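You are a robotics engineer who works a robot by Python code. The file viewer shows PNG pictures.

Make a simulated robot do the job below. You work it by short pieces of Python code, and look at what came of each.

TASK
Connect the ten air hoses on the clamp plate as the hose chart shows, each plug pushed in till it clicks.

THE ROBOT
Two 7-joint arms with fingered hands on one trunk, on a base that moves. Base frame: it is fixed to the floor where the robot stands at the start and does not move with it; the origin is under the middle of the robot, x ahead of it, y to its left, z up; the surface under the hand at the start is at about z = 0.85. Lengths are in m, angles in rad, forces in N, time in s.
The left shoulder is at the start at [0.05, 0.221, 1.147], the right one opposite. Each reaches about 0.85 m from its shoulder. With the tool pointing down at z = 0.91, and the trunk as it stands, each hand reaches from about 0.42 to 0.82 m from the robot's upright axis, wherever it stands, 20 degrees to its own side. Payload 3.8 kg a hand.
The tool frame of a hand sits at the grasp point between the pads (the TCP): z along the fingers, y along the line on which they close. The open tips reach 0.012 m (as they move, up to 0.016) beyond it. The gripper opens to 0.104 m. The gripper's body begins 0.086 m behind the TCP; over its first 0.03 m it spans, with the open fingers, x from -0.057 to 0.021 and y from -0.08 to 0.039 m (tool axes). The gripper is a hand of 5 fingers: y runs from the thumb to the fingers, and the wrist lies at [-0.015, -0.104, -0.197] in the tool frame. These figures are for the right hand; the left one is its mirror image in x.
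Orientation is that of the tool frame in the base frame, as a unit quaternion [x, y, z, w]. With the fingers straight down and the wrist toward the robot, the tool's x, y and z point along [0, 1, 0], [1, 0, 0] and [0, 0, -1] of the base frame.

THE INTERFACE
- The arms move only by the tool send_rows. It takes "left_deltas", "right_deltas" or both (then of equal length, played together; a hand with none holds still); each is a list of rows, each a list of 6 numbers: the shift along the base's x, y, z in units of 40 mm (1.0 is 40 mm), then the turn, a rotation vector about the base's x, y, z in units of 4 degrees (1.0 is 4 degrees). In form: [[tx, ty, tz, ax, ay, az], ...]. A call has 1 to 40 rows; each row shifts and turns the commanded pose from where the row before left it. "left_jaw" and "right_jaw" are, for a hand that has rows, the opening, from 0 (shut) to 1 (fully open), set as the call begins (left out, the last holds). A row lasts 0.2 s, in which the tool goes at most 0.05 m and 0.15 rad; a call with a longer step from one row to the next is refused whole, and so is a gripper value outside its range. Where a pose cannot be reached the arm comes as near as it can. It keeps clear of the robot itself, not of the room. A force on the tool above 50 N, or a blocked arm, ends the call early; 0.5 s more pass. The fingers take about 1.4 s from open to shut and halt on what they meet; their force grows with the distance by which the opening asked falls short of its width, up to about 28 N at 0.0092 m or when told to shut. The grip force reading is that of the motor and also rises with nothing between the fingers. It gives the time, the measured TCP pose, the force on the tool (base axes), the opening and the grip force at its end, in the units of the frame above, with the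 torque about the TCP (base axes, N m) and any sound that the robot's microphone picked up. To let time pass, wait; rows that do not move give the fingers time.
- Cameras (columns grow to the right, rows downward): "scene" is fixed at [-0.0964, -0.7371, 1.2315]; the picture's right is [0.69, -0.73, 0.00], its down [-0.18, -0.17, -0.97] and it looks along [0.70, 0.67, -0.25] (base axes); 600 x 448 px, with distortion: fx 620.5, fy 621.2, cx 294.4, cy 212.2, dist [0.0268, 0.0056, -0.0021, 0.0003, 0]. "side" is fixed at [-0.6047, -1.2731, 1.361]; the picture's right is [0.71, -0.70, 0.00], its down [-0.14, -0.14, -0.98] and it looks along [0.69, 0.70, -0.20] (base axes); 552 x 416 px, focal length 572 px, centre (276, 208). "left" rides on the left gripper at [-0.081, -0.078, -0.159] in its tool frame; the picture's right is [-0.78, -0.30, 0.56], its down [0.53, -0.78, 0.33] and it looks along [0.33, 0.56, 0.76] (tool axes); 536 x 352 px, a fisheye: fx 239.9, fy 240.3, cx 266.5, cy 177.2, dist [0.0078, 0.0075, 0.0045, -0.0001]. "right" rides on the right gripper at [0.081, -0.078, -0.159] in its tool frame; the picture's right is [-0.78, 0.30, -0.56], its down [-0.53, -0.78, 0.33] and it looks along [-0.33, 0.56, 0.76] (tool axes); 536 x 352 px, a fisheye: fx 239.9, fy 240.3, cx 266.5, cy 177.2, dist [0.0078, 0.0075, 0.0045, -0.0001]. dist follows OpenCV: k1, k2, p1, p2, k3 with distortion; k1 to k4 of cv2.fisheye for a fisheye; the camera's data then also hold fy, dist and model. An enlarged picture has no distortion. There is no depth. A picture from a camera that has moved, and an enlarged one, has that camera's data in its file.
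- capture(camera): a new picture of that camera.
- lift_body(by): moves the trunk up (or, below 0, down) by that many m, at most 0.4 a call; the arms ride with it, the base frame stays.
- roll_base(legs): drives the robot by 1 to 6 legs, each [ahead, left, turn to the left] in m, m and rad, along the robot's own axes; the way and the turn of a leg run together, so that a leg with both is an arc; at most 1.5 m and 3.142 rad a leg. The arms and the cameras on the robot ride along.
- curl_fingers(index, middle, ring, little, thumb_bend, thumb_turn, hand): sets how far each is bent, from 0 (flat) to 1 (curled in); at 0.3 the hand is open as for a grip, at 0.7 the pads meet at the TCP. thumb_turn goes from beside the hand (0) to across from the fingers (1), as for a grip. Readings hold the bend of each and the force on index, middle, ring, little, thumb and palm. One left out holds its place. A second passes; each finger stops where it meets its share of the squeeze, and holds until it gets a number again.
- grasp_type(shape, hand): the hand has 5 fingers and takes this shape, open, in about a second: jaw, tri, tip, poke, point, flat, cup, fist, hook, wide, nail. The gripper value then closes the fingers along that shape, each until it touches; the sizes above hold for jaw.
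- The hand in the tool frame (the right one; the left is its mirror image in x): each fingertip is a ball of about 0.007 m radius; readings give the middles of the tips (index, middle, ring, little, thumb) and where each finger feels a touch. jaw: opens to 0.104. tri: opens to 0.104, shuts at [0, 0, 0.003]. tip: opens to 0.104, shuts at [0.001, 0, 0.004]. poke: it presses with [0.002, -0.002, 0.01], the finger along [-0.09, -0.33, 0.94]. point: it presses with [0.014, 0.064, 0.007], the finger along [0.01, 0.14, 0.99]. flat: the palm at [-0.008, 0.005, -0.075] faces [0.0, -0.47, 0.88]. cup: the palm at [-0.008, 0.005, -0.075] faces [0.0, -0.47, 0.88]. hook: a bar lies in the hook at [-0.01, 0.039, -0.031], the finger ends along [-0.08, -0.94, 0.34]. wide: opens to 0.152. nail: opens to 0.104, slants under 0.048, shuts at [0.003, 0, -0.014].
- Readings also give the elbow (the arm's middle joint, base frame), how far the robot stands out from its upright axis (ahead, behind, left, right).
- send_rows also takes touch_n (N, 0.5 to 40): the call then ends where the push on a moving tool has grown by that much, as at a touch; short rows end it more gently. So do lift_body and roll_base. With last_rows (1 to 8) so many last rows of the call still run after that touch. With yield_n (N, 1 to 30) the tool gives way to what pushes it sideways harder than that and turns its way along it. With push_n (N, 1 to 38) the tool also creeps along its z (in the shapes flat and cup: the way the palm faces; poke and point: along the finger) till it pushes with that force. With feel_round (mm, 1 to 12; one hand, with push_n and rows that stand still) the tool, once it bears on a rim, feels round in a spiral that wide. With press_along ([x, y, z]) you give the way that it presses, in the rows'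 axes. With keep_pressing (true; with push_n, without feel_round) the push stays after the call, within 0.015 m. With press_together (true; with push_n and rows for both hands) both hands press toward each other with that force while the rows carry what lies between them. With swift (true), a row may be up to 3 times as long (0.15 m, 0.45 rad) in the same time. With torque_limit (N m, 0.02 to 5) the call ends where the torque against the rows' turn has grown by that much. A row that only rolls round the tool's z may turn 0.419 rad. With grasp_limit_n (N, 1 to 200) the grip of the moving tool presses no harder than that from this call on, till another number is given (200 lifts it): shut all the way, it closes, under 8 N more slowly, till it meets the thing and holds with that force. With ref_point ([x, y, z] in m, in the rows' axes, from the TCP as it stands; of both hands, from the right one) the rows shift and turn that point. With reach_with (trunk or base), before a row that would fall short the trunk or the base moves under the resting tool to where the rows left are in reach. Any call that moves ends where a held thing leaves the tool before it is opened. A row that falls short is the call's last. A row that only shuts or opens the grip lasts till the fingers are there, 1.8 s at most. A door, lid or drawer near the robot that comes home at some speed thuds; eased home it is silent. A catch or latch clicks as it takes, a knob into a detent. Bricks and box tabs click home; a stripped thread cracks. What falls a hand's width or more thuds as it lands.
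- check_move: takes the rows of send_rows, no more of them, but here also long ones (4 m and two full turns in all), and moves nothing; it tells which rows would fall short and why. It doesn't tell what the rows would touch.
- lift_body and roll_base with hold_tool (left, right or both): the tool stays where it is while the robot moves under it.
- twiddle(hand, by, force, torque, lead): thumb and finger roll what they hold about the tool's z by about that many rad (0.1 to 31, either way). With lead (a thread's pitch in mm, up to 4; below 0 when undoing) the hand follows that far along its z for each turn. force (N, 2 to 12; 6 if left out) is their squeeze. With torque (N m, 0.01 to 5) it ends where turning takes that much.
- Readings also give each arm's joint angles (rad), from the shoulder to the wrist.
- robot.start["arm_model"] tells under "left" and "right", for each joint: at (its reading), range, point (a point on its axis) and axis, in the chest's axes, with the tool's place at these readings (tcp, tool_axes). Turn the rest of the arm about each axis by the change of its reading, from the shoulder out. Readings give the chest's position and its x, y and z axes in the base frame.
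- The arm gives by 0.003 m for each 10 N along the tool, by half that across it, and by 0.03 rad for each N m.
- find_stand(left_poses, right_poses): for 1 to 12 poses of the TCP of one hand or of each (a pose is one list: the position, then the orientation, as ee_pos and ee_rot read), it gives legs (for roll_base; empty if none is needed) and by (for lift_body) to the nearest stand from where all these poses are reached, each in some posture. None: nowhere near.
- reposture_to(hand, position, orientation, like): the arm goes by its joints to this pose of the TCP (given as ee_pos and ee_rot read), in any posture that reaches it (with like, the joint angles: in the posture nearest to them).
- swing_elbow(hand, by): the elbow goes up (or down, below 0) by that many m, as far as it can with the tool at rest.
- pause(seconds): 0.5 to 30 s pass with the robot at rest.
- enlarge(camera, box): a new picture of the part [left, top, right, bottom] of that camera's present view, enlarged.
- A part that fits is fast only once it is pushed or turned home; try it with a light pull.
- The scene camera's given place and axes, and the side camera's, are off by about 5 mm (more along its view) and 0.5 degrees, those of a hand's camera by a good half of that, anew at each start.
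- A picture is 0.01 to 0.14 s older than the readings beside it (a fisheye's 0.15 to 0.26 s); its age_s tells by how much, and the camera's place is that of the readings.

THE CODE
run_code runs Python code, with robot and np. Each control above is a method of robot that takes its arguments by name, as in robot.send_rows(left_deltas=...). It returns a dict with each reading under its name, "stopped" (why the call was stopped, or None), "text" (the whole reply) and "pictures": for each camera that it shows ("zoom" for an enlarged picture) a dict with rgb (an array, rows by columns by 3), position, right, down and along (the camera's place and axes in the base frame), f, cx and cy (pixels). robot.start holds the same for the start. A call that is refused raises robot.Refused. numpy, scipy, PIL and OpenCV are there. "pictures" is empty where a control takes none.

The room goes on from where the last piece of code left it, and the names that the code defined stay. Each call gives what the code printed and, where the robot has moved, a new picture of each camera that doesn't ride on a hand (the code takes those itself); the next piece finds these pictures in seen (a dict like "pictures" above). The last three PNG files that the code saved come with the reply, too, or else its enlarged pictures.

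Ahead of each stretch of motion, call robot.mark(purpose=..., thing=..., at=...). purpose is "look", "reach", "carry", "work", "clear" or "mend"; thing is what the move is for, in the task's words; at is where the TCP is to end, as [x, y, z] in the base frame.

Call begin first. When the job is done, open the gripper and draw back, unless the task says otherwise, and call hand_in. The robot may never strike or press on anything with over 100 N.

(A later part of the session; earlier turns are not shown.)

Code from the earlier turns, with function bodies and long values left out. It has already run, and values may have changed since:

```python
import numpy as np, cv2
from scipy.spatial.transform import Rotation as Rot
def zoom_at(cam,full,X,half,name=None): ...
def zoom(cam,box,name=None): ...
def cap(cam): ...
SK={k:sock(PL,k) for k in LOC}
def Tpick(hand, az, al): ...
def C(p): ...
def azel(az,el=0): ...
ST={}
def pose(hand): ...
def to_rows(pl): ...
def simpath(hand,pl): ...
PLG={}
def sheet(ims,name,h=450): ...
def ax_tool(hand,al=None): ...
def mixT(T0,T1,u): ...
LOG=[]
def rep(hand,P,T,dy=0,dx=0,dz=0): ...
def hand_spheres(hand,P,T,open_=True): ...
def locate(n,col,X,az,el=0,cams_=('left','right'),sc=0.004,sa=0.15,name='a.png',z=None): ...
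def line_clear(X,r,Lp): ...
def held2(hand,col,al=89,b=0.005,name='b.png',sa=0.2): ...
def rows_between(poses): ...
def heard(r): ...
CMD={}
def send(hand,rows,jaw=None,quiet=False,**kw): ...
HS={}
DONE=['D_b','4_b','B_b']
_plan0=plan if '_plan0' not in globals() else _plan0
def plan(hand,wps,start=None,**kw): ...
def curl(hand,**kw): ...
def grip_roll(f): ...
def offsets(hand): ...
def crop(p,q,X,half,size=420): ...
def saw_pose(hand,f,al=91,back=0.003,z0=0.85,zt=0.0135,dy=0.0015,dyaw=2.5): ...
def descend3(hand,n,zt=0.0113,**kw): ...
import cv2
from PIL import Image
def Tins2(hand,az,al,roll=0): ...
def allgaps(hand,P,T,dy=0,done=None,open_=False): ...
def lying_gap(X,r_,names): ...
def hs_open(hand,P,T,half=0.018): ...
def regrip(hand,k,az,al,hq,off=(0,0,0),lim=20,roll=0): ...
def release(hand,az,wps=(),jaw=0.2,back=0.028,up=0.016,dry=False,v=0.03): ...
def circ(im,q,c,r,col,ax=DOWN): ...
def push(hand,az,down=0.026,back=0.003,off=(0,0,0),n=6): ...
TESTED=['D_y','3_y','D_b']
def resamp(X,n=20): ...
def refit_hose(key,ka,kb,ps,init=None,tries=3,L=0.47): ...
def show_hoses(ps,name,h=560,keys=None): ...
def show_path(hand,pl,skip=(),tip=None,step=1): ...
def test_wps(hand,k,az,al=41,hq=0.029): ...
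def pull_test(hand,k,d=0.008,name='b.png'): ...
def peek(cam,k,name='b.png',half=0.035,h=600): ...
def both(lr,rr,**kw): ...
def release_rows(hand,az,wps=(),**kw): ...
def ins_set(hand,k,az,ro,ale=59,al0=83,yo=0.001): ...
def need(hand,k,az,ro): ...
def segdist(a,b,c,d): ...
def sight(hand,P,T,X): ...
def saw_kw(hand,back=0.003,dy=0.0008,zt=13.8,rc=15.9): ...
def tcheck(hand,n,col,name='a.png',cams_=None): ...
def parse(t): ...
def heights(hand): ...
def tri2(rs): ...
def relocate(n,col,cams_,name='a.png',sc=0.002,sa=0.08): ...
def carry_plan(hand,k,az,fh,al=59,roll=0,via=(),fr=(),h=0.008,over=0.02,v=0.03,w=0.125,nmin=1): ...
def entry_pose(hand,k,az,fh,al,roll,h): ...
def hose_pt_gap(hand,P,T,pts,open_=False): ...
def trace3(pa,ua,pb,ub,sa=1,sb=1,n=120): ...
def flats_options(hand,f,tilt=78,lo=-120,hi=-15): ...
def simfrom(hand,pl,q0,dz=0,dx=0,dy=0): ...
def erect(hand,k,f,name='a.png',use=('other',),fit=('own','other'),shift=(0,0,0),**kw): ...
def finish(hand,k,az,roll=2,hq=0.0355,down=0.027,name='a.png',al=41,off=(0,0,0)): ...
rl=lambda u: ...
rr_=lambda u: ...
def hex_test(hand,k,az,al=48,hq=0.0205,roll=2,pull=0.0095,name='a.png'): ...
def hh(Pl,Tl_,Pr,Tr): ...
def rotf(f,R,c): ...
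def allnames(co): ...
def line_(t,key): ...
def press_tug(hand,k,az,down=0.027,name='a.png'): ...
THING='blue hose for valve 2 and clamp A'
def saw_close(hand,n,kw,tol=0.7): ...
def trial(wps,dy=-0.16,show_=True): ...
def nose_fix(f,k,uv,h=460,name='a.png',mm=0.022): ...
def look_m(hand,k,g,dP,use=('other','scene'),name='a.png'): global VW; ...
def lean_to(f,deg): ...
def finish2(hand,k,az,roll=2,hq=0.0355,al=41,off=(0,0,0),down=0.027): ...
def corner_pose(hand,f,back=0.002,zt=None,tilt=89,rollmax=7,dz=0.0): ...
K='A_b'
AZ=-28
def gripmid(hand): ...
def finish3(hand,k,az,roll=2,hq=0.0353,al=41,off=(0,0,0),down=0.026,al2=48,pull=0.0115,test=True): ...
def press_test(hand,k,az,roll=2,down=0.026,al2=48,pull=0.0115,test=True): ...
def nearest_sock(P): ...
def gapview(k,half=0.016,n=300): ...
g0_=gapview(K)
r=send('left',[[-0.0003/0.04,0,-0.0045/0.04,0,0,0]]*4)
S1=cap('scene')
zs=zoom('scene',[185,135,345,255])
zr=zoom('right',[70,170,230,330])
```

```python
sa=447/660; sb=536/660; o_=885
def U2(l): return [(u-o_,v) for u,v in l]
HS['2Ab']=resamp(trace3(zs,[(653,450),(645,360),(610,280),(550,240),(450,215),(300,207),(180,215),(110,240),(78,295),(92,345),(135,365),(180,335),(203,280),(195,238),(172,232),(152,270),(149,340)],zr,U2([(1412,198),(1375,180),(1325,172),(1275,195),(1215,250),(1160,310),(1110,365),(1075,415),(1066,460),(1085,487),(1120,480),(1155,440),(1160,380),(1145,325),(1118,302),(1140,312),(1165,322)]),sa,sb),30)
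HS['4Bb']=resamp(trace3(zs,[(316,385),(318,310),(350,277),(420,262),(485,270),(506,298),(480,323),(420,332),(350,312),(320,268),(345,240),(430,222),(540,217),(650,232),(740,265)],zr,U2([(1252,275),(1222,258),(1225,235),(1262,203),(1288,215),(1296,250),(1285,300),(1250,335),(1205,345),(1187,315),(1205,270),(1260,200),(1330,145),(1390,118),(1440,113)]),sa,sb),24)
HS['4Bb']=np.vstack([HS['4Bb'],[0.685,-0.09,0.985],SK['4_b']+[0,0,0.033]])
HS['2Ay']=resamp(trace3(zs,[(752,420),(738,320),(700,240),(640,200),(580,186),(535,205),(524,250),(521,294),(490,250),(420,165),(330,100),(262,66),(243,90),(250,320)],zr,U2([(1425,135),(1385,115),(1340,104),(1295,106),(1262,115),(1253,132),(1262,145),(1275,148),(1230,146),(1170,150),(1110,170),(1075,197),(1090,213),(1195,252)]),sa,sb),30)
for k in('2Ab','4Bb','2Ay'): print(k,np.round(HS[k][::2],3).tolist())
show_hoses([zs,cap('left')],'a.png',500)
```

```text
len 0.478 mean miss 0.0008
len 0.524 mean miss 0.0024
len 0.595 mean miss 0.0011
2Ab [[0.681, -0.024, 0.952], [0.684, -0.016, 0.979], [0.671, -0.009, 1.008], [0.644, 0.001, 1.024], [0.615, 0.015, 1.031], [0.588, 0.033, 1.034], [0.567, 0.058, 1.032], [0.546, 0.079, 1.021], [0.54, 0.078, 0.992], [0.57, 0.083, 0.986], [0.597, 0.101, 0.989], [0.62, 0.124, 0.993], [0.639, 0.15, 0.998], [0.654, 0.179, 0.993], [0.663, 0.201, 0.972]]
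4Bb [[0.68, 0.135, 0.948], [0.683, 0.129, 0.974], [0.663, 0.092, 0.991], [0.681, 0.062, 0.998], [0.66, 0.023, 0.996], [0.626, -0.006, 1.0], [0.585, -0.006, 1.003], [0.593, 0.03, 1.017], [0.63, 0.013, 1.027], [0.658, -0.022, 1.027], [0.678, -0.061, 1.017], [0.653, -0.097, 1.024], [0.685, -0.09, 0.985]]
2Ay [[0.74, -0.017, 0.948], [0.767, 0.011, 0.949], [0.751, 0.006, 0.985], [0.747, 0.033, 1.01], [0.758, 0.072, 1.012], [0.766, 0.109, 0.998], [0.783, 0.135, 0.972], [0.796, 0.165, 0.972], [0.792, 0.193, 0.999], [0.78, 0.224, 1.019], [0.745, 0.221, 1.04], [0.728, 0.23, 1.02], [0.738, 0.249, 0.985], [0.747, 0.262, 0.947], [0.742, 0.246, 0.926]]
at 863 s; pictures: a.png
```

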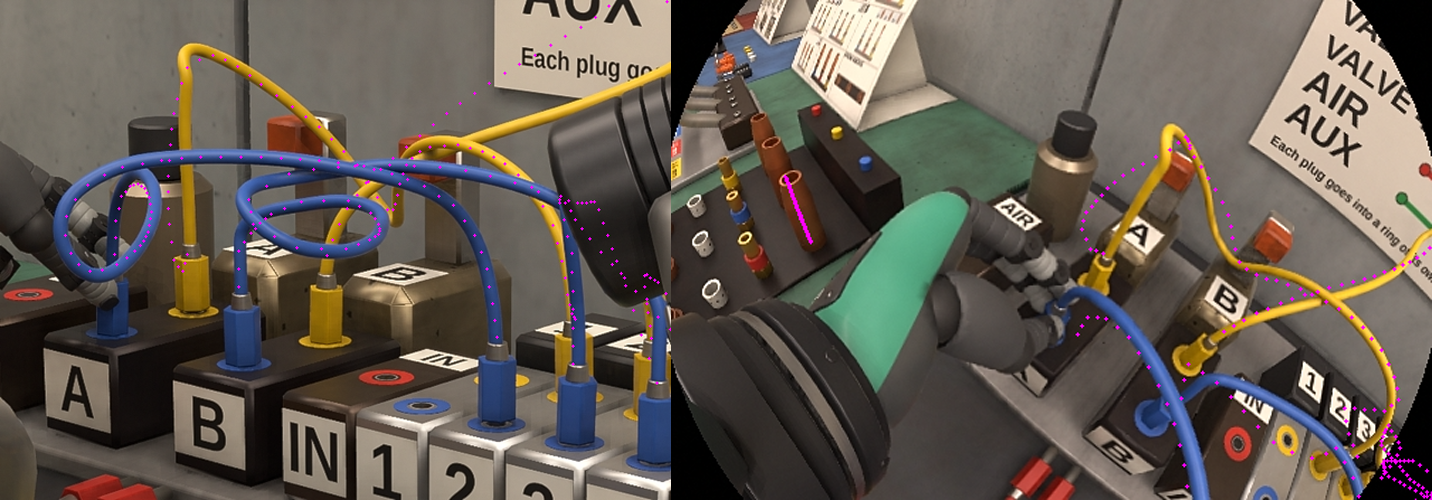

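```python
ps=[zs,zr,cap('left')]
refit_hose('2Ay','2_y','A_y',ps,tries=2); refit_hose('2Ab','2_b','A_b',ps,tries=2); refit_hose('4Bb','B_b','4_b',ps,tries=2)
fc=dict(ct=np.array([0.003,0.0,0.0042]),at=ax_tool('left',90)); fcr=dict(ct=np.array([-0.003,0.0,0.0042]),at=ax_tool('right',90))
def hose_clear(hand,P,T,keys): 
    X_,r_2=hand_spheres(hand,P,T,open_=False); return [int(1000*line_clear(X_,r_2,HS[k_])) for k_ in keys]
for k,hand,azs,ff in[('1_y','left',(-15,-30,-45,-60,-75),fc),('C_y','left',(0,-15,-30,-45),fc),('C_y','right',(0,15,30,45),fcr)]:
    for az in azs:
        print(k,hand,az,[(al,ro,allgaps(hand,*entry_pose(hand,k,az,ff,al,ro,-0.003),0.002).tolist()) for al,ro in[(56,0),(60,0),(60,8),(64,8)]],hose_clear(hand,*entry_pose(hand,k,az,ff,60,4,-0.003),['2Ab','4Bb','2Ay'] if k=='1_y' else ['3Db','3Dy','4Bb','4By']))
```

```text
costs [11.2 11.3]
2Ay [[0.743, -0.014, 0.945], [0.746, 0.001, 0.984], [0.754, 0.038, 1.008], [0.765, 0.081, 1.009], [0.778, 0.119, 0.989], [0.795, 0.154, 0.967], [0.809, 0.194, 0.976], [0.799, 0.223, 1.005], [0.766, 0.233, 1.031], [0.729, 0.227, 1.018], [0.727, 0.225, 0.974]]
costs [15.5 16. ]
2Ab [[0.688, -0.017, 0.945], [0.68, -0.012, 0.989], [0.65, 0.004, 1.019], [0.611, 0.025, 1.032], [0.57, 0.047, 1.036], [0.539, 0.073, 1.015], [0.554, 0.093, 0.98], [0.597, 0.111, 0.981], [0.632, 0.138, 0.996], [0.655, 0.178, 0.996], [0.672, 0.215, 0.972]]
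costs [19.1 32. ]
4Bb [[0.68, 0.133, 0.945], [0.686, 0.115, 0.982], [0.689, 0.073, 0.995], [0.669, 0.034, 0.992], [0.629, 0.018, 0.988], [0.589, 0.015, 1.003], [0.578, -0.007, 1.035], [0.609, -0.036, 1.042], [0.648, -0.053, 1.031], [0.68, -0.074, 1.009], [0.692, -0.097, 0.974]]
1_y left -15 [(56, 0, [3, 2, 8, 10]), (60, 0, [4, -1, 9, 10]), (60, 8, [5, 1, 4, 1]), (64, 8, [7, -2, 5, 3])] [0, -26, 10]
1_y left -30 [(56, 0, [1, 2, 8, 13]), (60, 0, [2, -1, 8, 14]), (60, 8, [4, 1, 5, 12]), (64, 8, [5, -2, 6, 13])] [-3, -29, 13]
1_y left -45 [(56, 0, [0, 2, 7, 14]), (60, 0, [1, -1, 8, 15]), (60, 8, [3, 1, 6, 14]), (64, 8, [4, -2, 7, 15])] [-40, -14, 14]
1_y left -60 [(56, 0, [-1, 2, 8, 7]), (60, 0, [0, -1, 8, 3]), (60, 8, [3, 1, 9, 7]), (64, 8, [4, -2, 5, 5])] [-22, -19, 16]
1_y left -75 [(56, 0, [-1, 2, 9, -6]), (60, 0, [0, -1, 1, -14]), (60, 8, [3, 1, -3, -15]), (64, 8, [4, -2, -11, -19])] [-36, -27, 13]
C_y left 0 [(56, 0, [3, 2, 49, 39]), (60, 0, [5, -1, 47, 40]), (60, 8, [7, 1, 37, 29]), (64, 8, [9, -2, 36, 30])] [-6, -3, 67, 66]
C_y left -15 [(56, 0, [1, 2, 47, 50]), (60, 0, [3, -1, 46, 49]), (60, 8, [5, 1, 50, 48]), (64, 8, [8, -2, 49, 50])] [-10, -7, 52, 61]
C_y left -30 [(56, 0, [0, 5, 33, 35]), (60, 0, [2, 3, 31, 34]), (60, 8, [5, 3, 34, 38]), (64, 8, [7, 1, 32, 37])] [-8, -8, 36, 52]
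C_y left -45 [(56, 0, [0, 3, 23, 23]), (60, 0, [1, 0, 19, 20]), (60, 8, [4, 2, 22, 24]), (64, 8, [5, -1, 18, 22])] [-4, -5, 23, 37]
C_y right 0 [(56, 0, [4, 2, 42, 40]), (60, 0, [7, -1, 43, 40]), (60, 8, [7, 1, 38, 31]), (64, 8, [10, -2, 38, 33])] [-6, 5, 23, 66]
C_y right 15 [(56, 0, [1, 2, 35, 36]), (60, 0, [4, -1, 34, 35]), (60, 8, [6, 1, 38, 41]), (64, 8, [8, -2, 38, 40])] [-11, 1, 65, 75]
C_y right 30 [(56, 0, [0, 4, 19, 23]), (60, 0, [2, 2, 18, 21]), (60, 8, [5, 2, 20, 27]), (64, 8, [7, -1, 19, 26])] [-8, -3, 81, 80]
C_y right 45 [(56, 0, [0, 8, 8, 8]), (60, 0, [2, 5, 5, 6]), (60, 8, [5, 5, 8, 9]), (64, 8, [7, 2, 4, 8])] [-12, -9, 87, 83]
at 863 s; pictures: none, as the robot has not moved
```

```python
for n_ in('y3L','y3R'):
    f=locate(n_,'y',PLG[n_]['c']*[1,1,0]+[0,0,0.8566],PLG[n_]['az'],cams_=('right','scene'),sc=0.003,sa=0.08,z=0.0006,name=n_+'.png')
    Pg,Tg=saw_pose('left',f,al=98,zt=0.014,dy=0.0006,dyaw=0.5); print(rep('left',Pg,Tg))
for az in(-30,-45): print(az,rep('left',SK['C_y']+[0,0,0.035],Tins2('left',az,56,6)),rep('left',SK['1_y']+[0,0,0.035],Tins2('left',az,56,6)))
```

```text
y3L [ 0.5962 -0.147   0.8582] az -4.8 el -0.1 roll -0 cost -73.0 
[(73.0, [0.0, 0.0, 0.0]), (72.4, [0.0, 0.0, -0.1]), (71.5, [0.0, 0.0, -0.1]), (71.5, [0.0, 0.1, -0.1])]
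([1.7, 0.04, -1.97, 0.66, -0.58, 1.17, 1.9], 0.44, [0.36, 0.11, 1.13])
y3R [ 0.5928 -0.177   0.8578] az -1.2 el -0.7 roll -0 cost -51.3 
[(51.3, [0.0, 0.0, 0.0]), (51.3, [0.1, 0.2, 0.2]), (48.4, [0.0, 0.1, 0.0]), (48.0, [0.0, 0.2, 0.1])]
([1.68, 0.01, -1.91, 0.68, -0.66, 1.11, 2.01], 0.41, [0.36, 0.1, 1.13])
-30 ([1.25, -0.27, -1.06, 0.75, -0.32, -1.18, 2.44], 0.13, [0.32, 0.02, 1.04]) ([0.87, 0.32, -0.7, 1.51, -0.24, -1.14, 2.07], 0.72, [0.27, 0.2, 0.95])
-45 ([1.16, -0.1, -0.99, 0.99, -0.22, -0.98, 2.2], 0.3, [0.32, 0.07, 1.01]) ([1.18, 0.66, -1.16, 1.54, 0.16, -0.86, 2.24], 0.76, [0.29, 0.28, 1.03])
at 863 s; pictures: y3L.png, y3R.png
```

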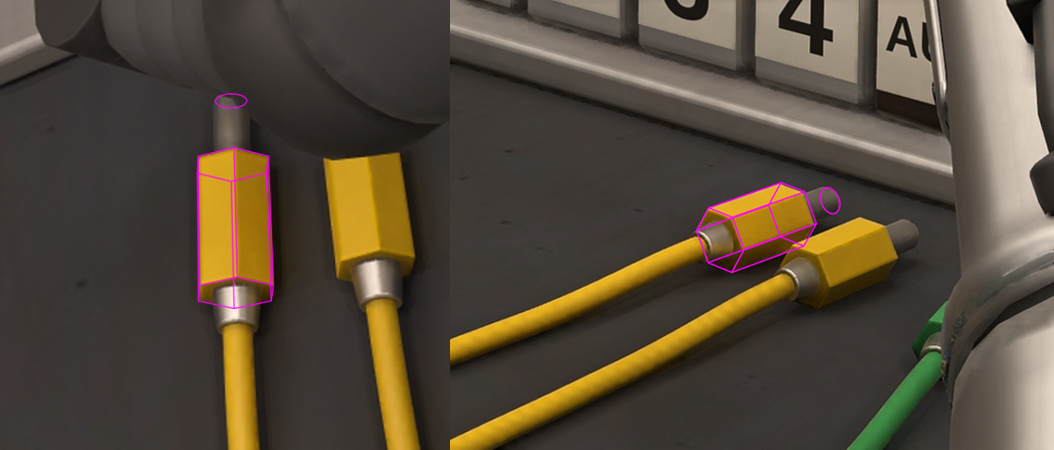

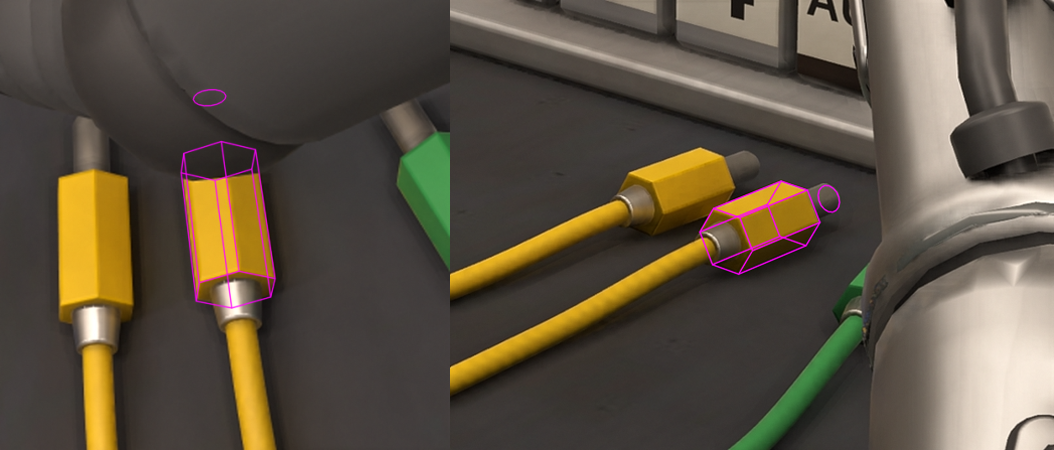

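```python
THING='yellow hose for valve 1 and clamp C'
def dump(hand,pl,keys=None,step=2,open_=False,o=None):
    o=simpath(hand,pl) if o is None else o; keys=keys or [k for k in HS]
    for i in list(range(0,len(o)-1,step))+[len(o)-1]:
        p_,t_=pl[0][i]; X_,r_2=hand_spheres(hand,p_,t_,open_=open_); hc={k_:int(1000*line_clear(X_,r_2,HS[k_])) for k_ in keys}
        print(np.round(p_,3),allgaps(hand,p_,t_,0.006),{k:v for k,v in hc.items() if v<25},np.round(o[i][0],2),np.round(o[i][-1][3],2),'' if o[i][1]<0.001 else 'ERR %.3f'%o[i][1])
Tw=Tins2('left',-55,55,0)
wl=[(np.array([0.60,0.27,0.985]),Tins2('left',-32,48,0)),(np.array([0.545,0.23,1.09]),Tins2('left',-42,50,0)),(np.array([0.55,0.05,1.13]),Tw)]
pl=release('left',AZ,wl,dry=True); dump('left',pl)
Pg,Tg=saw_pose('right',PLG['y3R'],al=97,zt=0.014,dy=0.0006,dyaw=0.5)
plr=plan('right',[(np.array([0.57,-0.215,1.0]),Tins2('right',95,32,0)),(np.array([0.58,-0.19,0.95]),Tins2('right',145,3,0)),(Pg+[0,0,0.04],Tg),(Pg+[0,0,0.022],Tg,0.016)],v=0.03,w=0.135); print(); dump('right',plr)
```

```text
[0.667 0.228 0.943] [15 21  2  2] {'2Ab': 3} [ 1.    1.11 -0.98  1.83  0.32 -1.04  2.26] [0.19 0.37 1.06] 
[0.629 0.251 0.967] [45 53 43 37] {} [ 0.98  1.3  -0.94  1.97  0.45 -0.99  2.25] [0.15 0.4  1.09] 
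[0.592 0.263 1.001] [ 89 103  91  82] {} [ 0.99  1.51 -0.91  2.08  0.65 -0.89  2.17] [0.11 0.41 1.13] 
[0.566 0.245 1.049] [144 158 134 123] {} [ 1.04  1.62 -0.85  2.18  0.84 -0.87  2.07] [0.08 0.41 1.16] 
[0.547 0.218 1.09 ] [187 203 172 159] {} [ 1.1   1.66 -0.79  2.25  0.99 -0.89  1.99] [0.07 0.41 1.17] 
[0.547 0.164 1.105] [202 217 189 176] {} [ 1.13  1.53 -0.74  2.29  0.97 -0.99  2.  ] [0.11 0.41 1.15] 
[0.548 0.107 1.117] [212 226 195 181] {} [ 1.17  1.35 -0.73  2.3   0.92 -1.1   2.01] [0.15 0.4  1.12] 
[0.55  0.058 1.128] [223 233 210 196] {} [ 1.22  1.18 -0.76  2.3   0.87 -1.19  2.02] [0.19 0.38 1.1 ] 
[0.55 0.05 1.13] [225 235 213 199] {} [ 1.23  1.16 -0.76  2.29  0.86 -1.2   2.02] [0.2  0.38 1.1 ] 

[ 0.57  -0.231  1.041] [144 152 142 131] {} [ 0.53  0.97 -0.36  2.21  0.73 -0.8   1.7 ] [ 0.16 -0.56  1.  ] 
[ 0.57  -0.226  1.028] [134 144 135 125] {} [ 0.7   1.01 -0.48  2.12  0.96 -0.85  1.42] [ 0.18 -0.56  1.02] 
[ 0.57  -0.22   1.014] [122 135 129 119] {} [ 0.88  0.97 -0.6   2.02  1.12 -0.99  1.12] [ 0.21 -0.55  1.03] 
[ 0.57  -0.215  1.   ] [110 124 122 112] {} [ 1.02  0.89 -0.69  1.91  1.2  -1.13  0.86] [ 0.24 -0.54  1.04] 
[ 0.573 -0.208  0.986] [ 99 111 112 102] {} [ 1.08  0.83 -0.75  1.82  1.27 -1.17  0.56] [ 0.25 -0.52  1.04] 
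[ 0.575 -0.201  0.973] [ 89  99 109 101] {} [ 1.13  0.77 -0.8   1.74  1.31 -1.21  0.27] [ 0.27 -0.51  1.04] 
[ 0.578 -0.195  0.96 ] [ 81  89 107 102] {} [ 1.18  0.71 -0.85  1.66  1.34 -1.26 -0.  ] [ 0.28 -0.49  1.04] 
[ 0.581 -0.188  0.944] [73 74 94 92] {} [ 1.22  0.64 -0.89  1.56  1.4  -1.3  -0.29] [ 0.3  -0.48  1.04] 
[ 0.586 -0.182  0.923] [61 53 84 78] {} [ 1.24  0.54 -0.91  1.35  1.54 -1.39 -0.64] [ 0.31 -0.45  1.04] 
[ 0.59  -0.178  0.901] [39 36 62 60] {} [ 1.28  0.43 -0.93  1.13  1.61 -1.49 -0.93] [ 0.33 -0.42  1.05] 
[ 0.59  -0.177  0.886] [24 26 56 58] {} [ 1.27  0.41 -0.94  1.08  1.61 -1.49 -0.98] [ 0.33 -0.42  1.04]
at 863 s; pictures: none, as the robot has not moved
```

```python
robot.mark(purpose='reach',thing=THING,at=list(map(float,Pg)))
r=curl('right',index=0.63,middle=0.63,ring=0.73,thumb_bend=0.62,thumb_turn=1)
Pc,Tc=CMD['left']; P,T=pose('left'); P0=P+[0,0,0.002]
pl=_plan0('left',[(P0-0.028*azel(AZ)+[0,0,0.014],T)]+wl,v=0.03,start=(P0,T)); lr=rows_between([(Pc,Tc),(P0,T),(P0,T)])+to_rows(pl); print(np.round(lr[0],2),len(lr),len(plr[0]))
r=both(lr,to_rows(plr),left_jaw=0.25,grasp_limit_n=200); print(r['stopped'],heard(r))
S1=cap('scene'); D1=cap('side')
f=locate('y3R','y',PLG['y3R']['c']*[1,1,0]+[0,0,0.8566],PLG['y3R']['az'],cams_=('right','left'),sc=0.003,sa=0.08,z=0.0005)
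print(ST['right_bend'],np.round(np.array(ST['right_fingertips'])*1000,1).tolist(), saw_kw('right',back=.003,dy=.0006,zt=14.0,rc=15.3))
sheet([cap('left'),cap('right')],'b.png',460)
```

```text
t=864.8 [0.63, 0.63, 0.8, 0.96, 0.62, 1.0] [[6.8, 16.0, 3.8], [-11.0, 15.2, 4.3], [-24.1, -7.8, -20.6], [0.2, -17.6, 3.6]] [0.0, 0.1, 0.1, 0.0, 0.0, 0.0]
[ 0.01 -0.02  0.37 -0.03 -0.28 -0.02] 18 21
t=870.2 ee_pos=[0.5515, 0.0511, 1.1313] wrist_force=[-0.2, -0.7, 0.1] finger forces=[0.0, 0.1, 0.1, 0.0, 0.1, 0.0] tips [[-9.1, 19.6, 4.4], [8.2, 20.1, 4.3], [-0.3, -20.1, 3.5]] ['stops so far: 1, the hardest at 55 N']
t=870.2 ee_pos=[0.5893, -0.1769, 0.885] wrist_force=[-0.5, -0.1, -0.5] finger forces=[0.0, 0.0, 0.0, 0.0, 0.1, 0.1] tips [[6.8, 16.0, 3.8], [-11.0, 15.2, 4.3], [0.2, -17.6, 3.6]] ['stops so far: 1, the hardest at 55 N']
None []
y3R [ 0.5945 -0.1754  0.8582] az 0.8 el -2.5 roll 61 cost -36.9 
[(36.9, [0.0, 0.0, 0.0]), (36.4, [-0.0, -0.0, 0.1]), (35.9, [-0.0, -0.0, 0.0]), (-4.3, [-0.0, 0.2, -0.5])]
[0.63, 0.63, 0.73, 0.96, 0.62, 1.0] [[6.8, 16.0, 3.8], [-11.0, 15.2, 4.3], [-26.4, 1.2, -4.0], [-35.6, -7.9, -62.4], [0.2, -17.6, 3.6]] {'al': 95.87005931014367, 'zt': 0.014, 'back': 0.003, 'dy': 0.0006, 'dyaw': 2.3873241463784303}
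at 870 s; pictures: scene, side, a.png, b.png
```

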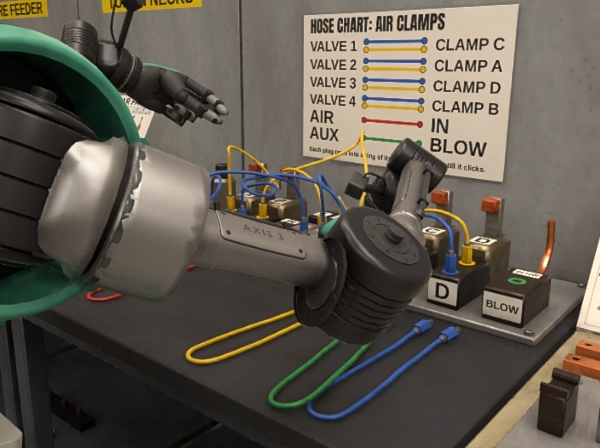

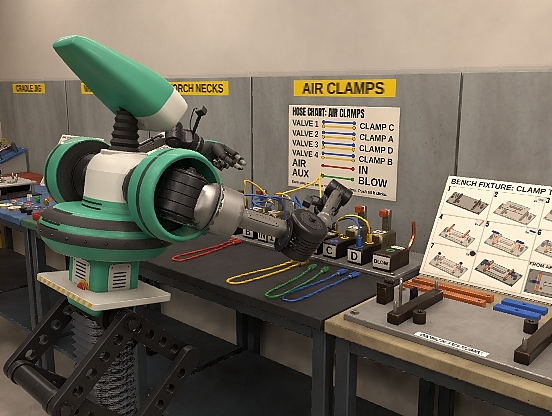

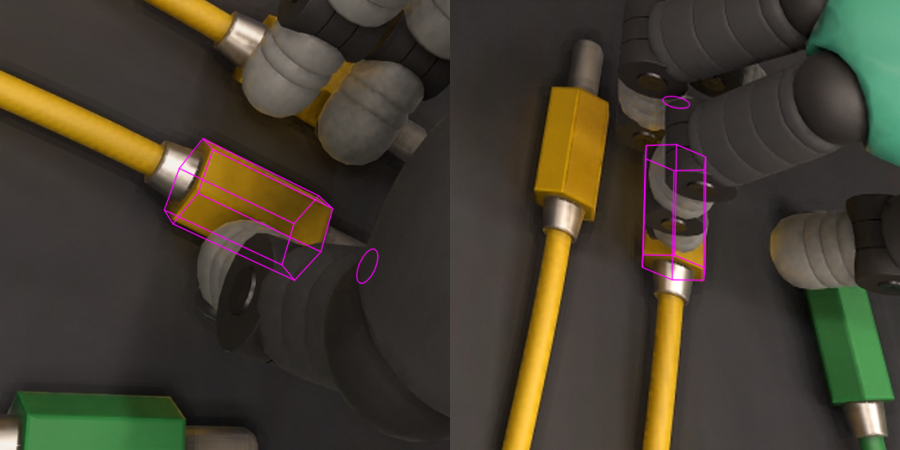

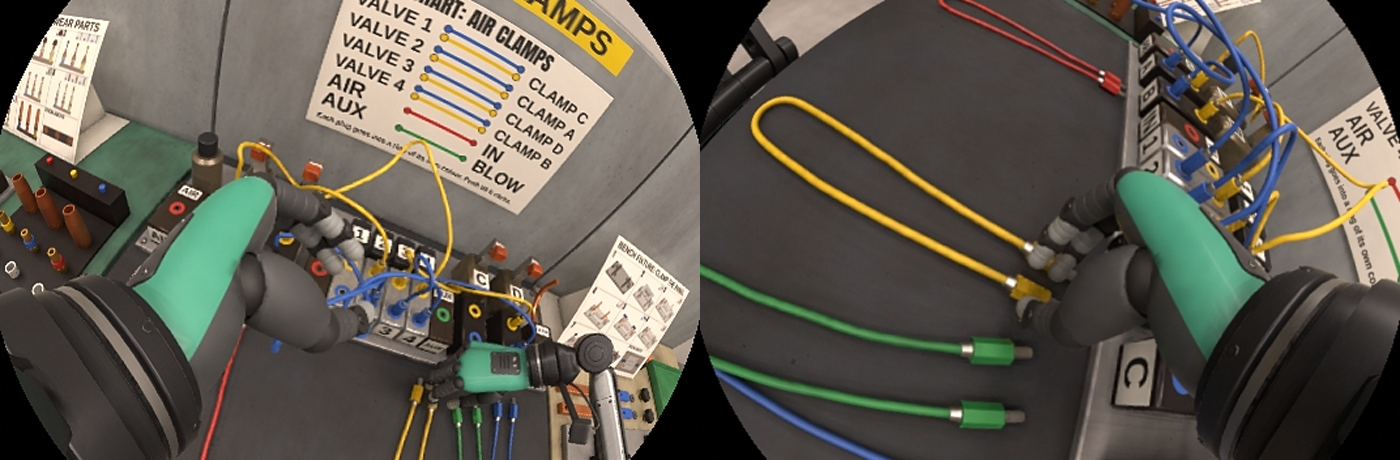

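```python
PLG['y3R']['c'][:2]=[0.594,-0.1757]; PLG['y3R']['az']=0.0
kw=saw_kw('right',back=.003,dy=.0002,zt=14.4,rc=15.6); print(kw)
o=saw_close('right','y3R',kw)
_=cap('side'); fh=held2('right','y'); print(round(grip_roll(fh),1))
```

```text
{'al': 96.08827604411698, 'zt': 0.0144, 'back': 0.003, 'dy': 0.0002, 'dyaw': 3.2554420177887686}
t=871.7 ee_pos=[0.5911, -0.1771, 0.8691] wrist_force=[-0.1, -3.3, 7.9] finger forces=[0.0, 8.0, 0.0, 0.0, 0.0, 0.0] tips [[6.8, 16.0, 3.8], [-11.1, 14.0, 3.5], [0.2, -17.6, 3.6]] ['stops so far: 1, the hardest at 55 N']
[None, [-0.0112, 0.0266, 0.0024], None, None, None]
heights [16.2 14.5 20.2 15.4] touch [None, 15.7, None, None, None] ring None [0.0, 8.0, 0.0, 0.0, 0.0, 0.0]
err 4.7
t=872.4 ee_pos=[0.5919, -0.1759, 0.8677] wrist_force=[-2.8, -4.8, 12.9] finger forces=[0.1, 13.7, 0.1, 0.0, 0.0, 0.0] tips [[6.8, 16.0, 3.8], [-11.1, 14.0, 3.5], [0.2, -17.6, 3.6]] ['stops so far: 1, the hardest at 55 N']
heights [14.8 13.2 18.9 13.9] touch [None, 14.8, None, None, None] ring None [0.1, 13.7, 0.1, 0.0, 0.0, 0.0]
err 3.3
ring not pressing
held: centre [-3.2 -0.4  9.8] tilt 95.8 side 1.6 alts [(44.4, [0.0, 0.0, 0.0]), (44.3, [-0.0, -0.0, 0.0]), (43.7, [-0.0, -0.0, 0.0]), (43.5, [0.0, 0.0, 0.0])]
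-2.5
at 872 s; pictures: scene, side, b.png
```

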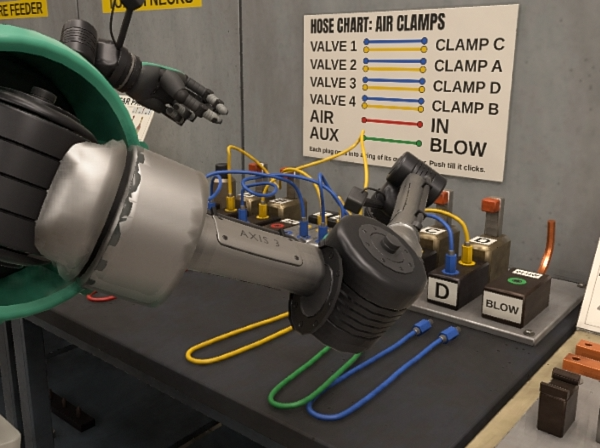

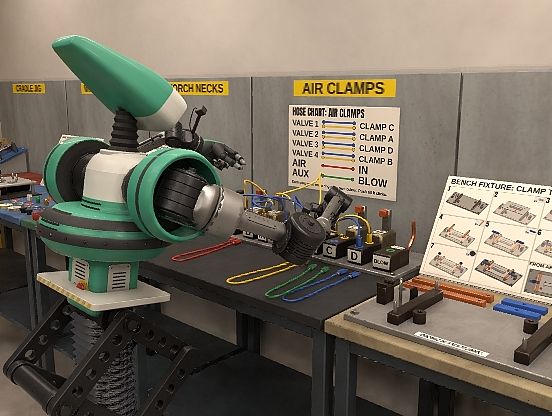

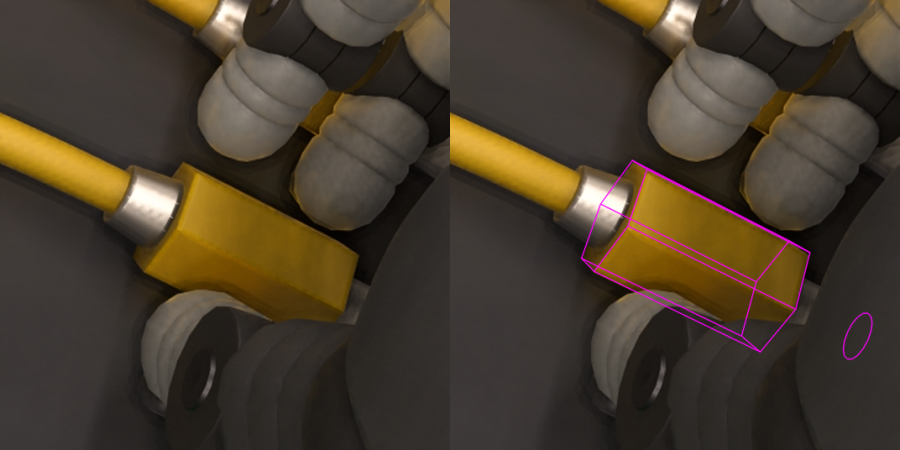

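```python
robot.mark(purpose='mend',thing=THING,at=[0.591,-0.186,0.872])
Pc,Tc=CMD['right']; P,T=pose('right'); print(np.round(1000*(Pc-P),1))
Th=Tpick('right',-2,90)
seq=[(Pc,Tc),(P+[0,-0.002,0.002],mixT(T,Th,0.5)),(P+[0,-0.005,0.0],Th),(P+[0,-0.008,-0.002],Th),(P+[0,-0.0115,-0.002],Th),(P+[0,-0.0115,-0.002],Th),(P+[0,-0.009,0.005],Th),(P+[0,-0.009,0.010],T)]
r=send('right',rows_between(seq)); print(r.get('right_touch'))
_=cap('side'); f=locate('y3R','y',[0.594,-0.184,0.8578],-2,cams_=('right','left'),sc=0.003,sa=0.08,z=0.0005)
sheet([zoom('right',[270,130,450,310]),zoom_at('left',C(cap('left')),f['c'],26)],'b.png',460)
```

```text
[-0.5  0.5 -7.3]
t=874.3 ee_pos=[0.5938, -0.1853, 0.8778] wrist_force=[0.3, -0.3, 0.3] finger forces=[0.1, 0.1, 0.0, 0.0, 0.0, 0.0] tips [[6.8, 16.0, 3.8], [-11.2, 15.6, 4.1], [0.2, -17.6, 3.6]] ['stops so far: 1, the hardest at 55 N']
None
y3R [ 0.5977 -0.186   0.8578] az -3.4 el 0.2 roll -1 cost -45.9 
[(45.9, [0.0, 0.0, 0.0]), (45.5, [-0.0, 0.0, -0.0]), (45.0, [-0.0, -0.0, 0.0]), (-0.5, [0.0, 0.2, -0.4])]
at 874 s; pictures: scene, side, a.png, b.png
```

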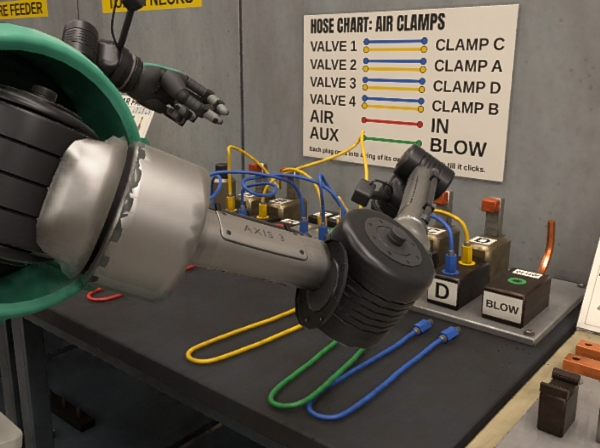

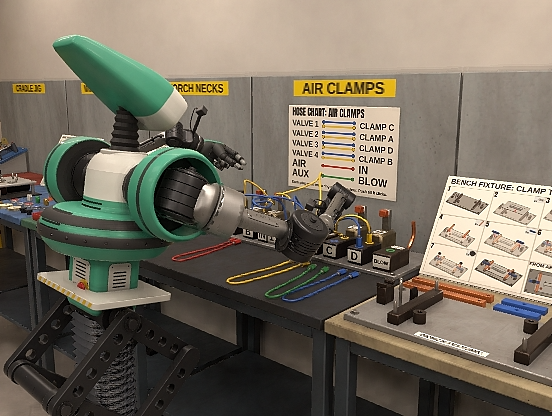

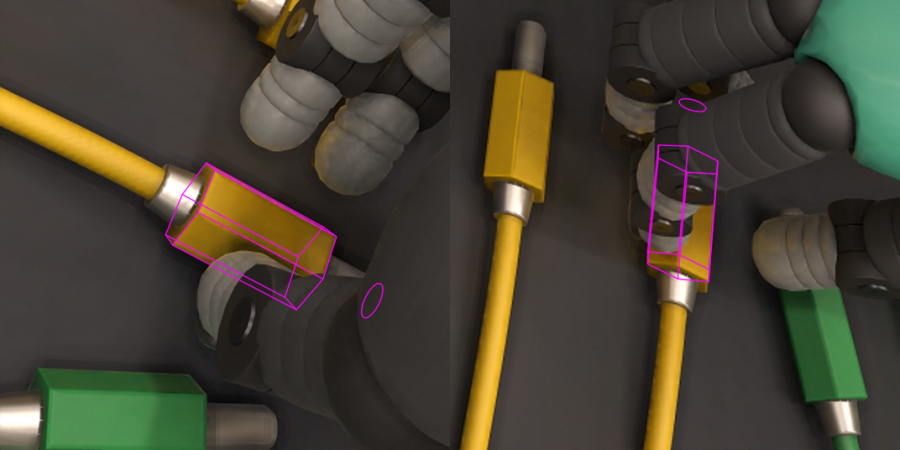

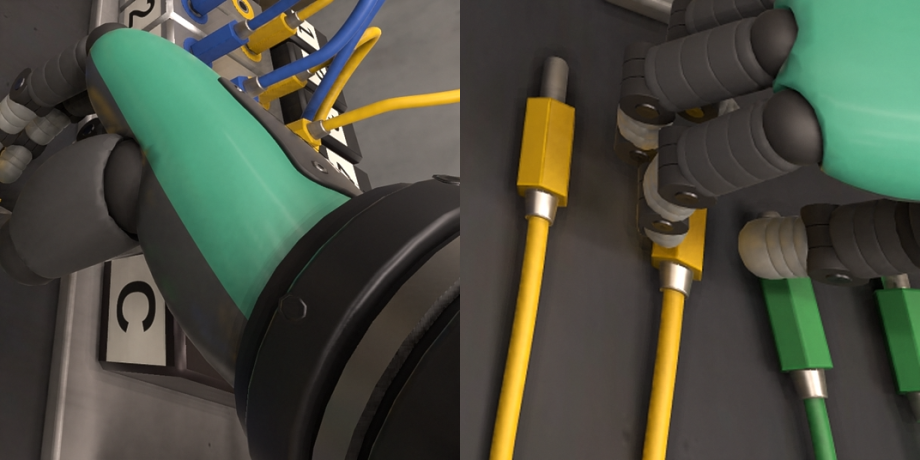

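```python
kw=saw_kw('right',back=.003,dy=.0004,zt=14.3,rc=15.5); print(kw)
def saw_close(hand,n,kw,tol=0.7):
    robot.mark(purpose='reach',thing=THING,at=list(map(float,saw_pose(hand,PLG[n],**kw)[0])))
    r=descend3(hand,n,**kw); heights(hand); e=1000*(pose(hand)[0][2]-0.85-kw['zt']); print('err',round(e,1)); ff=ST[hand+'_finger forces']
    if max(ff[0],ff[1],ff[4])>2.5: print('a pinch finger is resting on something'); return None
    if e>tol+0.3 and ff[2]<3:
        r=send(hand,[[0,0,-(e-0.9)/40,0,0,0]]); heights(hand); e=1000*(pose(hand)[0][2]-0.85-kw['zt']); print('err',round(e,1))
    if ST[hand+'_finger forces'][2]<0.8: print('ring not pressing'); return None
    r=curl(hand,index=0.72,middle=0.72,thumb_bend=0.72); o=offsets(hand); print(r.get(hand+'_touch'),o,ST[hand+'_wrist_force'],round(1000*(pose(hand)[0][2]-0.85),1)); return o
o=saw_close('right','y3R',kw)
_=cap('side'); fh=held2('right','y'); print(round(grip_roll(fh),1))
```

```text
{'al': 96.08827604411698, 'zt': 0.0143, 'back': 0.003, 'dy': 0.0004, 'dyaw': 2.821383082083599}
t=875.7 ee_pos=[0.5926, -0.1857, 0.8654] wrist_force=[0.7, -0.6, 1.0] finger forces=[0.0, 0.0, 0.5, 0.1, 0.0, 0.0] tips [[6.8, 16.0, 3.8], [-11.2, 15.6, 4.1], [0.2, -17.6, 3.6]] ['stops so far: 1, the hardest at 55 N']
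[None, None, [-0.0268, 0.002, 0.0022], None, None]
heights [12.3 10.1 16.6 11.9] touch [None, None, 10.4, None, None] ring [-0.0268, 0.002, 0.0022] [0.0, 0.0, 0.5, 0.1, 0.0, 0.0]
err 1.1
t=876.0 ee_pos=[0.5926, -0.1858, 0.8653] wrist_force=[0.5, -0.2, 0.4] finger forces=[0.0, 0.0, 0.4, 0.0, 0.1, 0.0] tips [[6.8, 16.0, 3.8], [-11.2, 15.6, 4.1], [0.2, -17.6, 3.6]] ['stops so far: 1, the hardest at 55 N']
heights [12.2 10.  16.5 11.8] touch [None, None, 10.2, None, None] ring [-0.0261, 0.0017, 0.0023] [0.0, 0.0, 0.4, 0.0, 0.1, 0.0]
err 1.0
ring not pressing
held: centre [-3.7  0.1  7.1] tilt 96.2 side 2.8 alts [(46.4, [0.0, 0.0, 0.0]), (46.2, [0.0, 0.0, -0.0]), (46.2, [0.0, -0.0, -0.1]), (11.9, [-0.2, 0.4, -0.8])]
-2.1
at 876 s; pictures: scene, side, b.png
```

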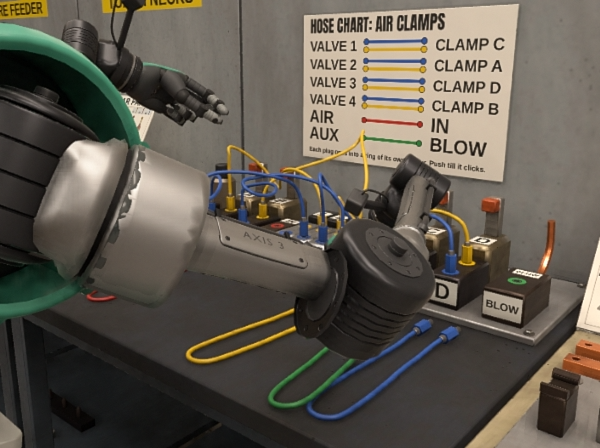

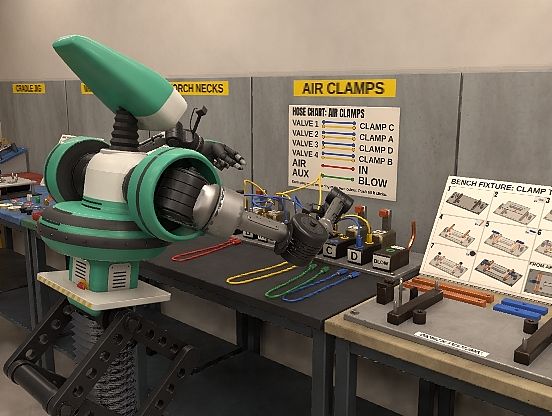

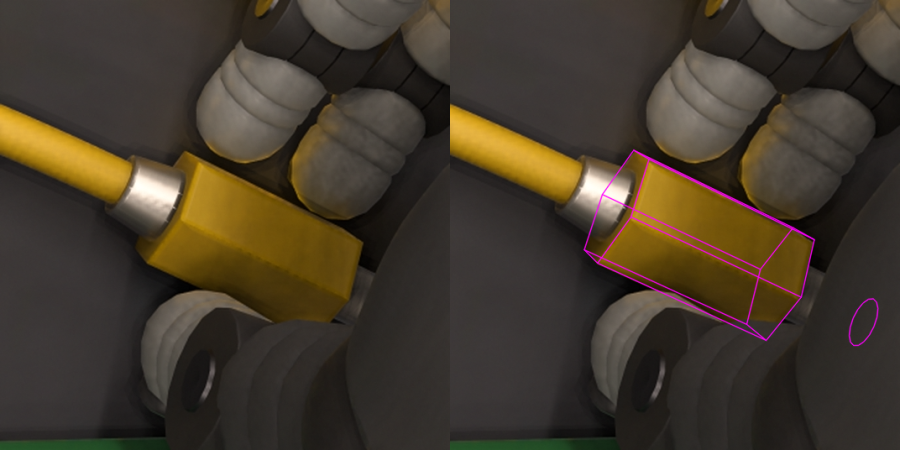

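```python
P,T=pose('right'); T2=T@Rot.from_rotvec(np.radians([0,3.7,0])).as_matrix()
if (T2@[-1,0,0])[2]>(T@[-1,0,0])[2]: T2=T@Rot.from_rotvec(np.radians([0,-3.7,0])).as_matrix()
r=send('right',rows_between([(P,T),(P+[0.0004,0,-0.001],T2)])); heights('right'); print(round(1000*(pose('right')[0][2]-0.85),1))
if ST['right_finger forces'][2]>0.8:
    r=curl('right',index=0.72,middle=0.72,thumb_bend=0.72); print(r.get('right_touch'),offsets('right'),ST['right_wrist_force'],round(1000*(pose('right')[0][2]-0.85),1))
_=cap('side'); fh=held2('right','y'); print(round(grip_roll(fh),1))
```

```text
t=876.7 ee_pos=[0.5949, -0.1871, 0.8638] wrist_force=[0.6, 0.4, 2.1] finger forces=[0.0, 0.1, 2.1, 0.1, 0.0, 0.0] tips [[6.8, 16.0, 3.8], [-11.2, 16.9, 3.9], [0.2, -17.6, 3.6]] ['stops so far: 1, the hardest at 55 N']
heights [11.2  8.  13.8 10.3] touch [None, None, 8.2, None, None] ring [-0.0249, 0.0008, 0.0013] [0.0, 0.1, 2.1, 0.1, 0.0, 0.0]
13.8
t=877.8 [0.65, 0.63, 0.73, 0.96, 0.68, 1.0] [[7.8, 13.2, 4.2], [-13.3, 14.6, 5.2], [-26.5, 1.1, -5.8], [-0.7, -13.6, 4.4]] [4.0, 4.8, 0.6, 0.0, 8.7, 0.1]
[[0.0067, 0.0091, 0.0064], [-0.0135, 0.0101, 0.006], [-0.0274, 0.0029, 0.0013], None, [0.0002, -0.008, 0.0065]] [2.2, 0.8, 2.1] [-2.2, -0.2, 3.0] 15.2
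held: centre [-3.6  0.3  4.5] tilt 90.6 side 3.2 alts [(38.9, [0.0, 0.0, 0.0]), (38.6, [0.1, 0.1, -0.2]), (38.5, [0.1, 0.1, -0.2]), (3.5, [0.1, 0.7, -0.5])]
-1.2
at 878 s; pictures: scene, side, b.png
```

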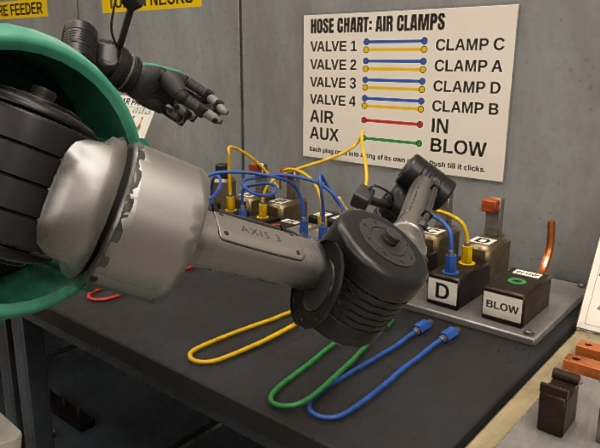

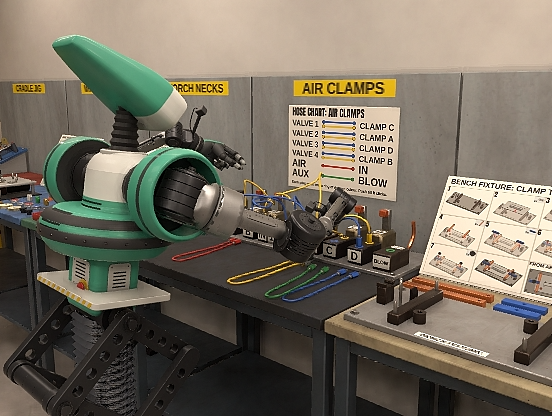

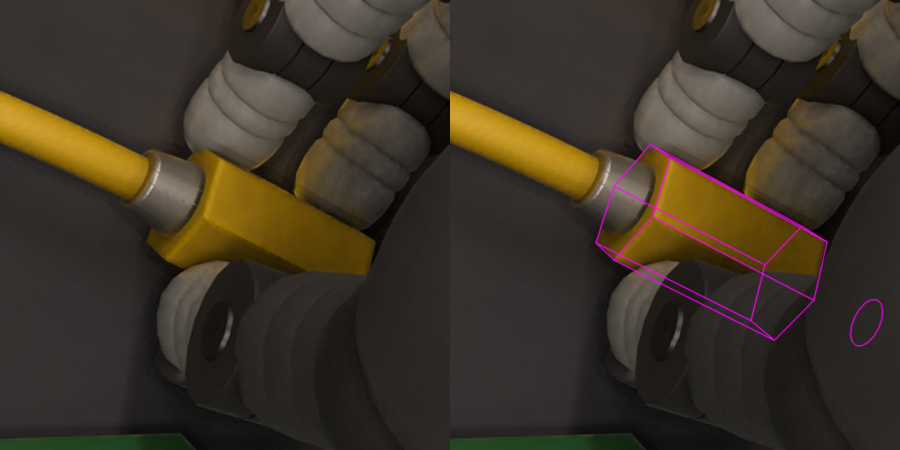

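```python
r=curl('right',index=0.625,middle=0.615,thumb_bend=0.64)
P,T=pose('right'); print(round(1000*(P[2]-0.85),1),ST['right_finger forces'],np.round(1000*(CMD['right'][0]-P),1))
T2=T@Rot.from_rotvec(np.radians([0,2,0])).as_matrix()
if (T2@[-1,0,0])[2]<(T@[-1,0,0])[2]: T2=T@Rot.from_rotvec(np.radians([0,-2,0])).as_matrix()
r=send('right',rows_between([(P,T),(np.r_[P[:2],0.8620],T2)])); heights('right'); print(round(1000*(pose('right')[0][2]-0.85),1))
if ST['right_finger forces'][2]>0.8:
    r=curl('right',index=0.72,middle=0.72,thumb_bend=0.72); print(r.get('right_touch'),offsets('right'),ST['right_wrist_force'],round(1000*(pose('right')[0][2]-0.85),1))
_=cap('side'); fh=held2('right','y'); print(round(grip_roll(fh),1))
```

```text
t=879.3 [0.63, 0.62, 0.73, 0.96, 0.64, 1.0] [[7.3, 15.9, 4.4], [-13.3, 14.6, 5.2], [-27.2, -0.5, -5.6], [-0.2, -20.4, 4.3]] [0.0, 2.9, 0.8, 0.0, 0.0, 0.0]
16.4 [0.0, 2.9, 0.8, 0.0, 0.0, 0.0] [-1.2 -1.  -2.1]
t=880.1 ee_pos=[0.5929, -0.1858, 0.8638] wrist_force=[-1.8, -0.3, 5.9] finger forces=[0.0, 6.4, 1.0, 0.1, 0.0, 0.1] tips [[7.3, 15.9, 4.4], [-12.9, 16.9, 3.0], [0.5, -18.7, 3.3]] ['stops so far: 1, the hardest at 55 N']
heights [10.4  9.1 16.4 10.6] touch [None, 1.0, 9.9, None, None] ring [-0.0239, 0.002, 0.0007] [0.0, 6.4, 1.0, 0.1, 0.0, 0.1]
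13.8
t=881.1 [0.64, 0.63, 0.73, 0.96, 0.69, 1.0] [[6.0, 12.9, 4.4], [-11.9, 17.0, 4.0], [-26.1, -0.3, -4.2], [-2.0, -12.6, 4.3]] [4.4, 11.8, 0.0, 0.0, 8.6, 0.1]
[[0.006, 0.0091, 0.0021], [-0.0154, 0.0131, 0.0085], None, None, [-0.0009, -0.0075, 0.0017]] [-2.3, 4.5, -2.6] [1.1, -0.9, 6.8] 12.9
held: centre [-1.5  2.6  2.5] tilt 83.9 side 6.7 alts [(40.1, [0.0, 0.0, 0.0]), (40.0, [0.0, 0.0, -0.0]), (39.9, [0.0, 0.0, -0.0]), (-0.8, [-0.2, 0.6, -0.8])]
-2.6
at 881 s; pictures: scene, side, b.png
```

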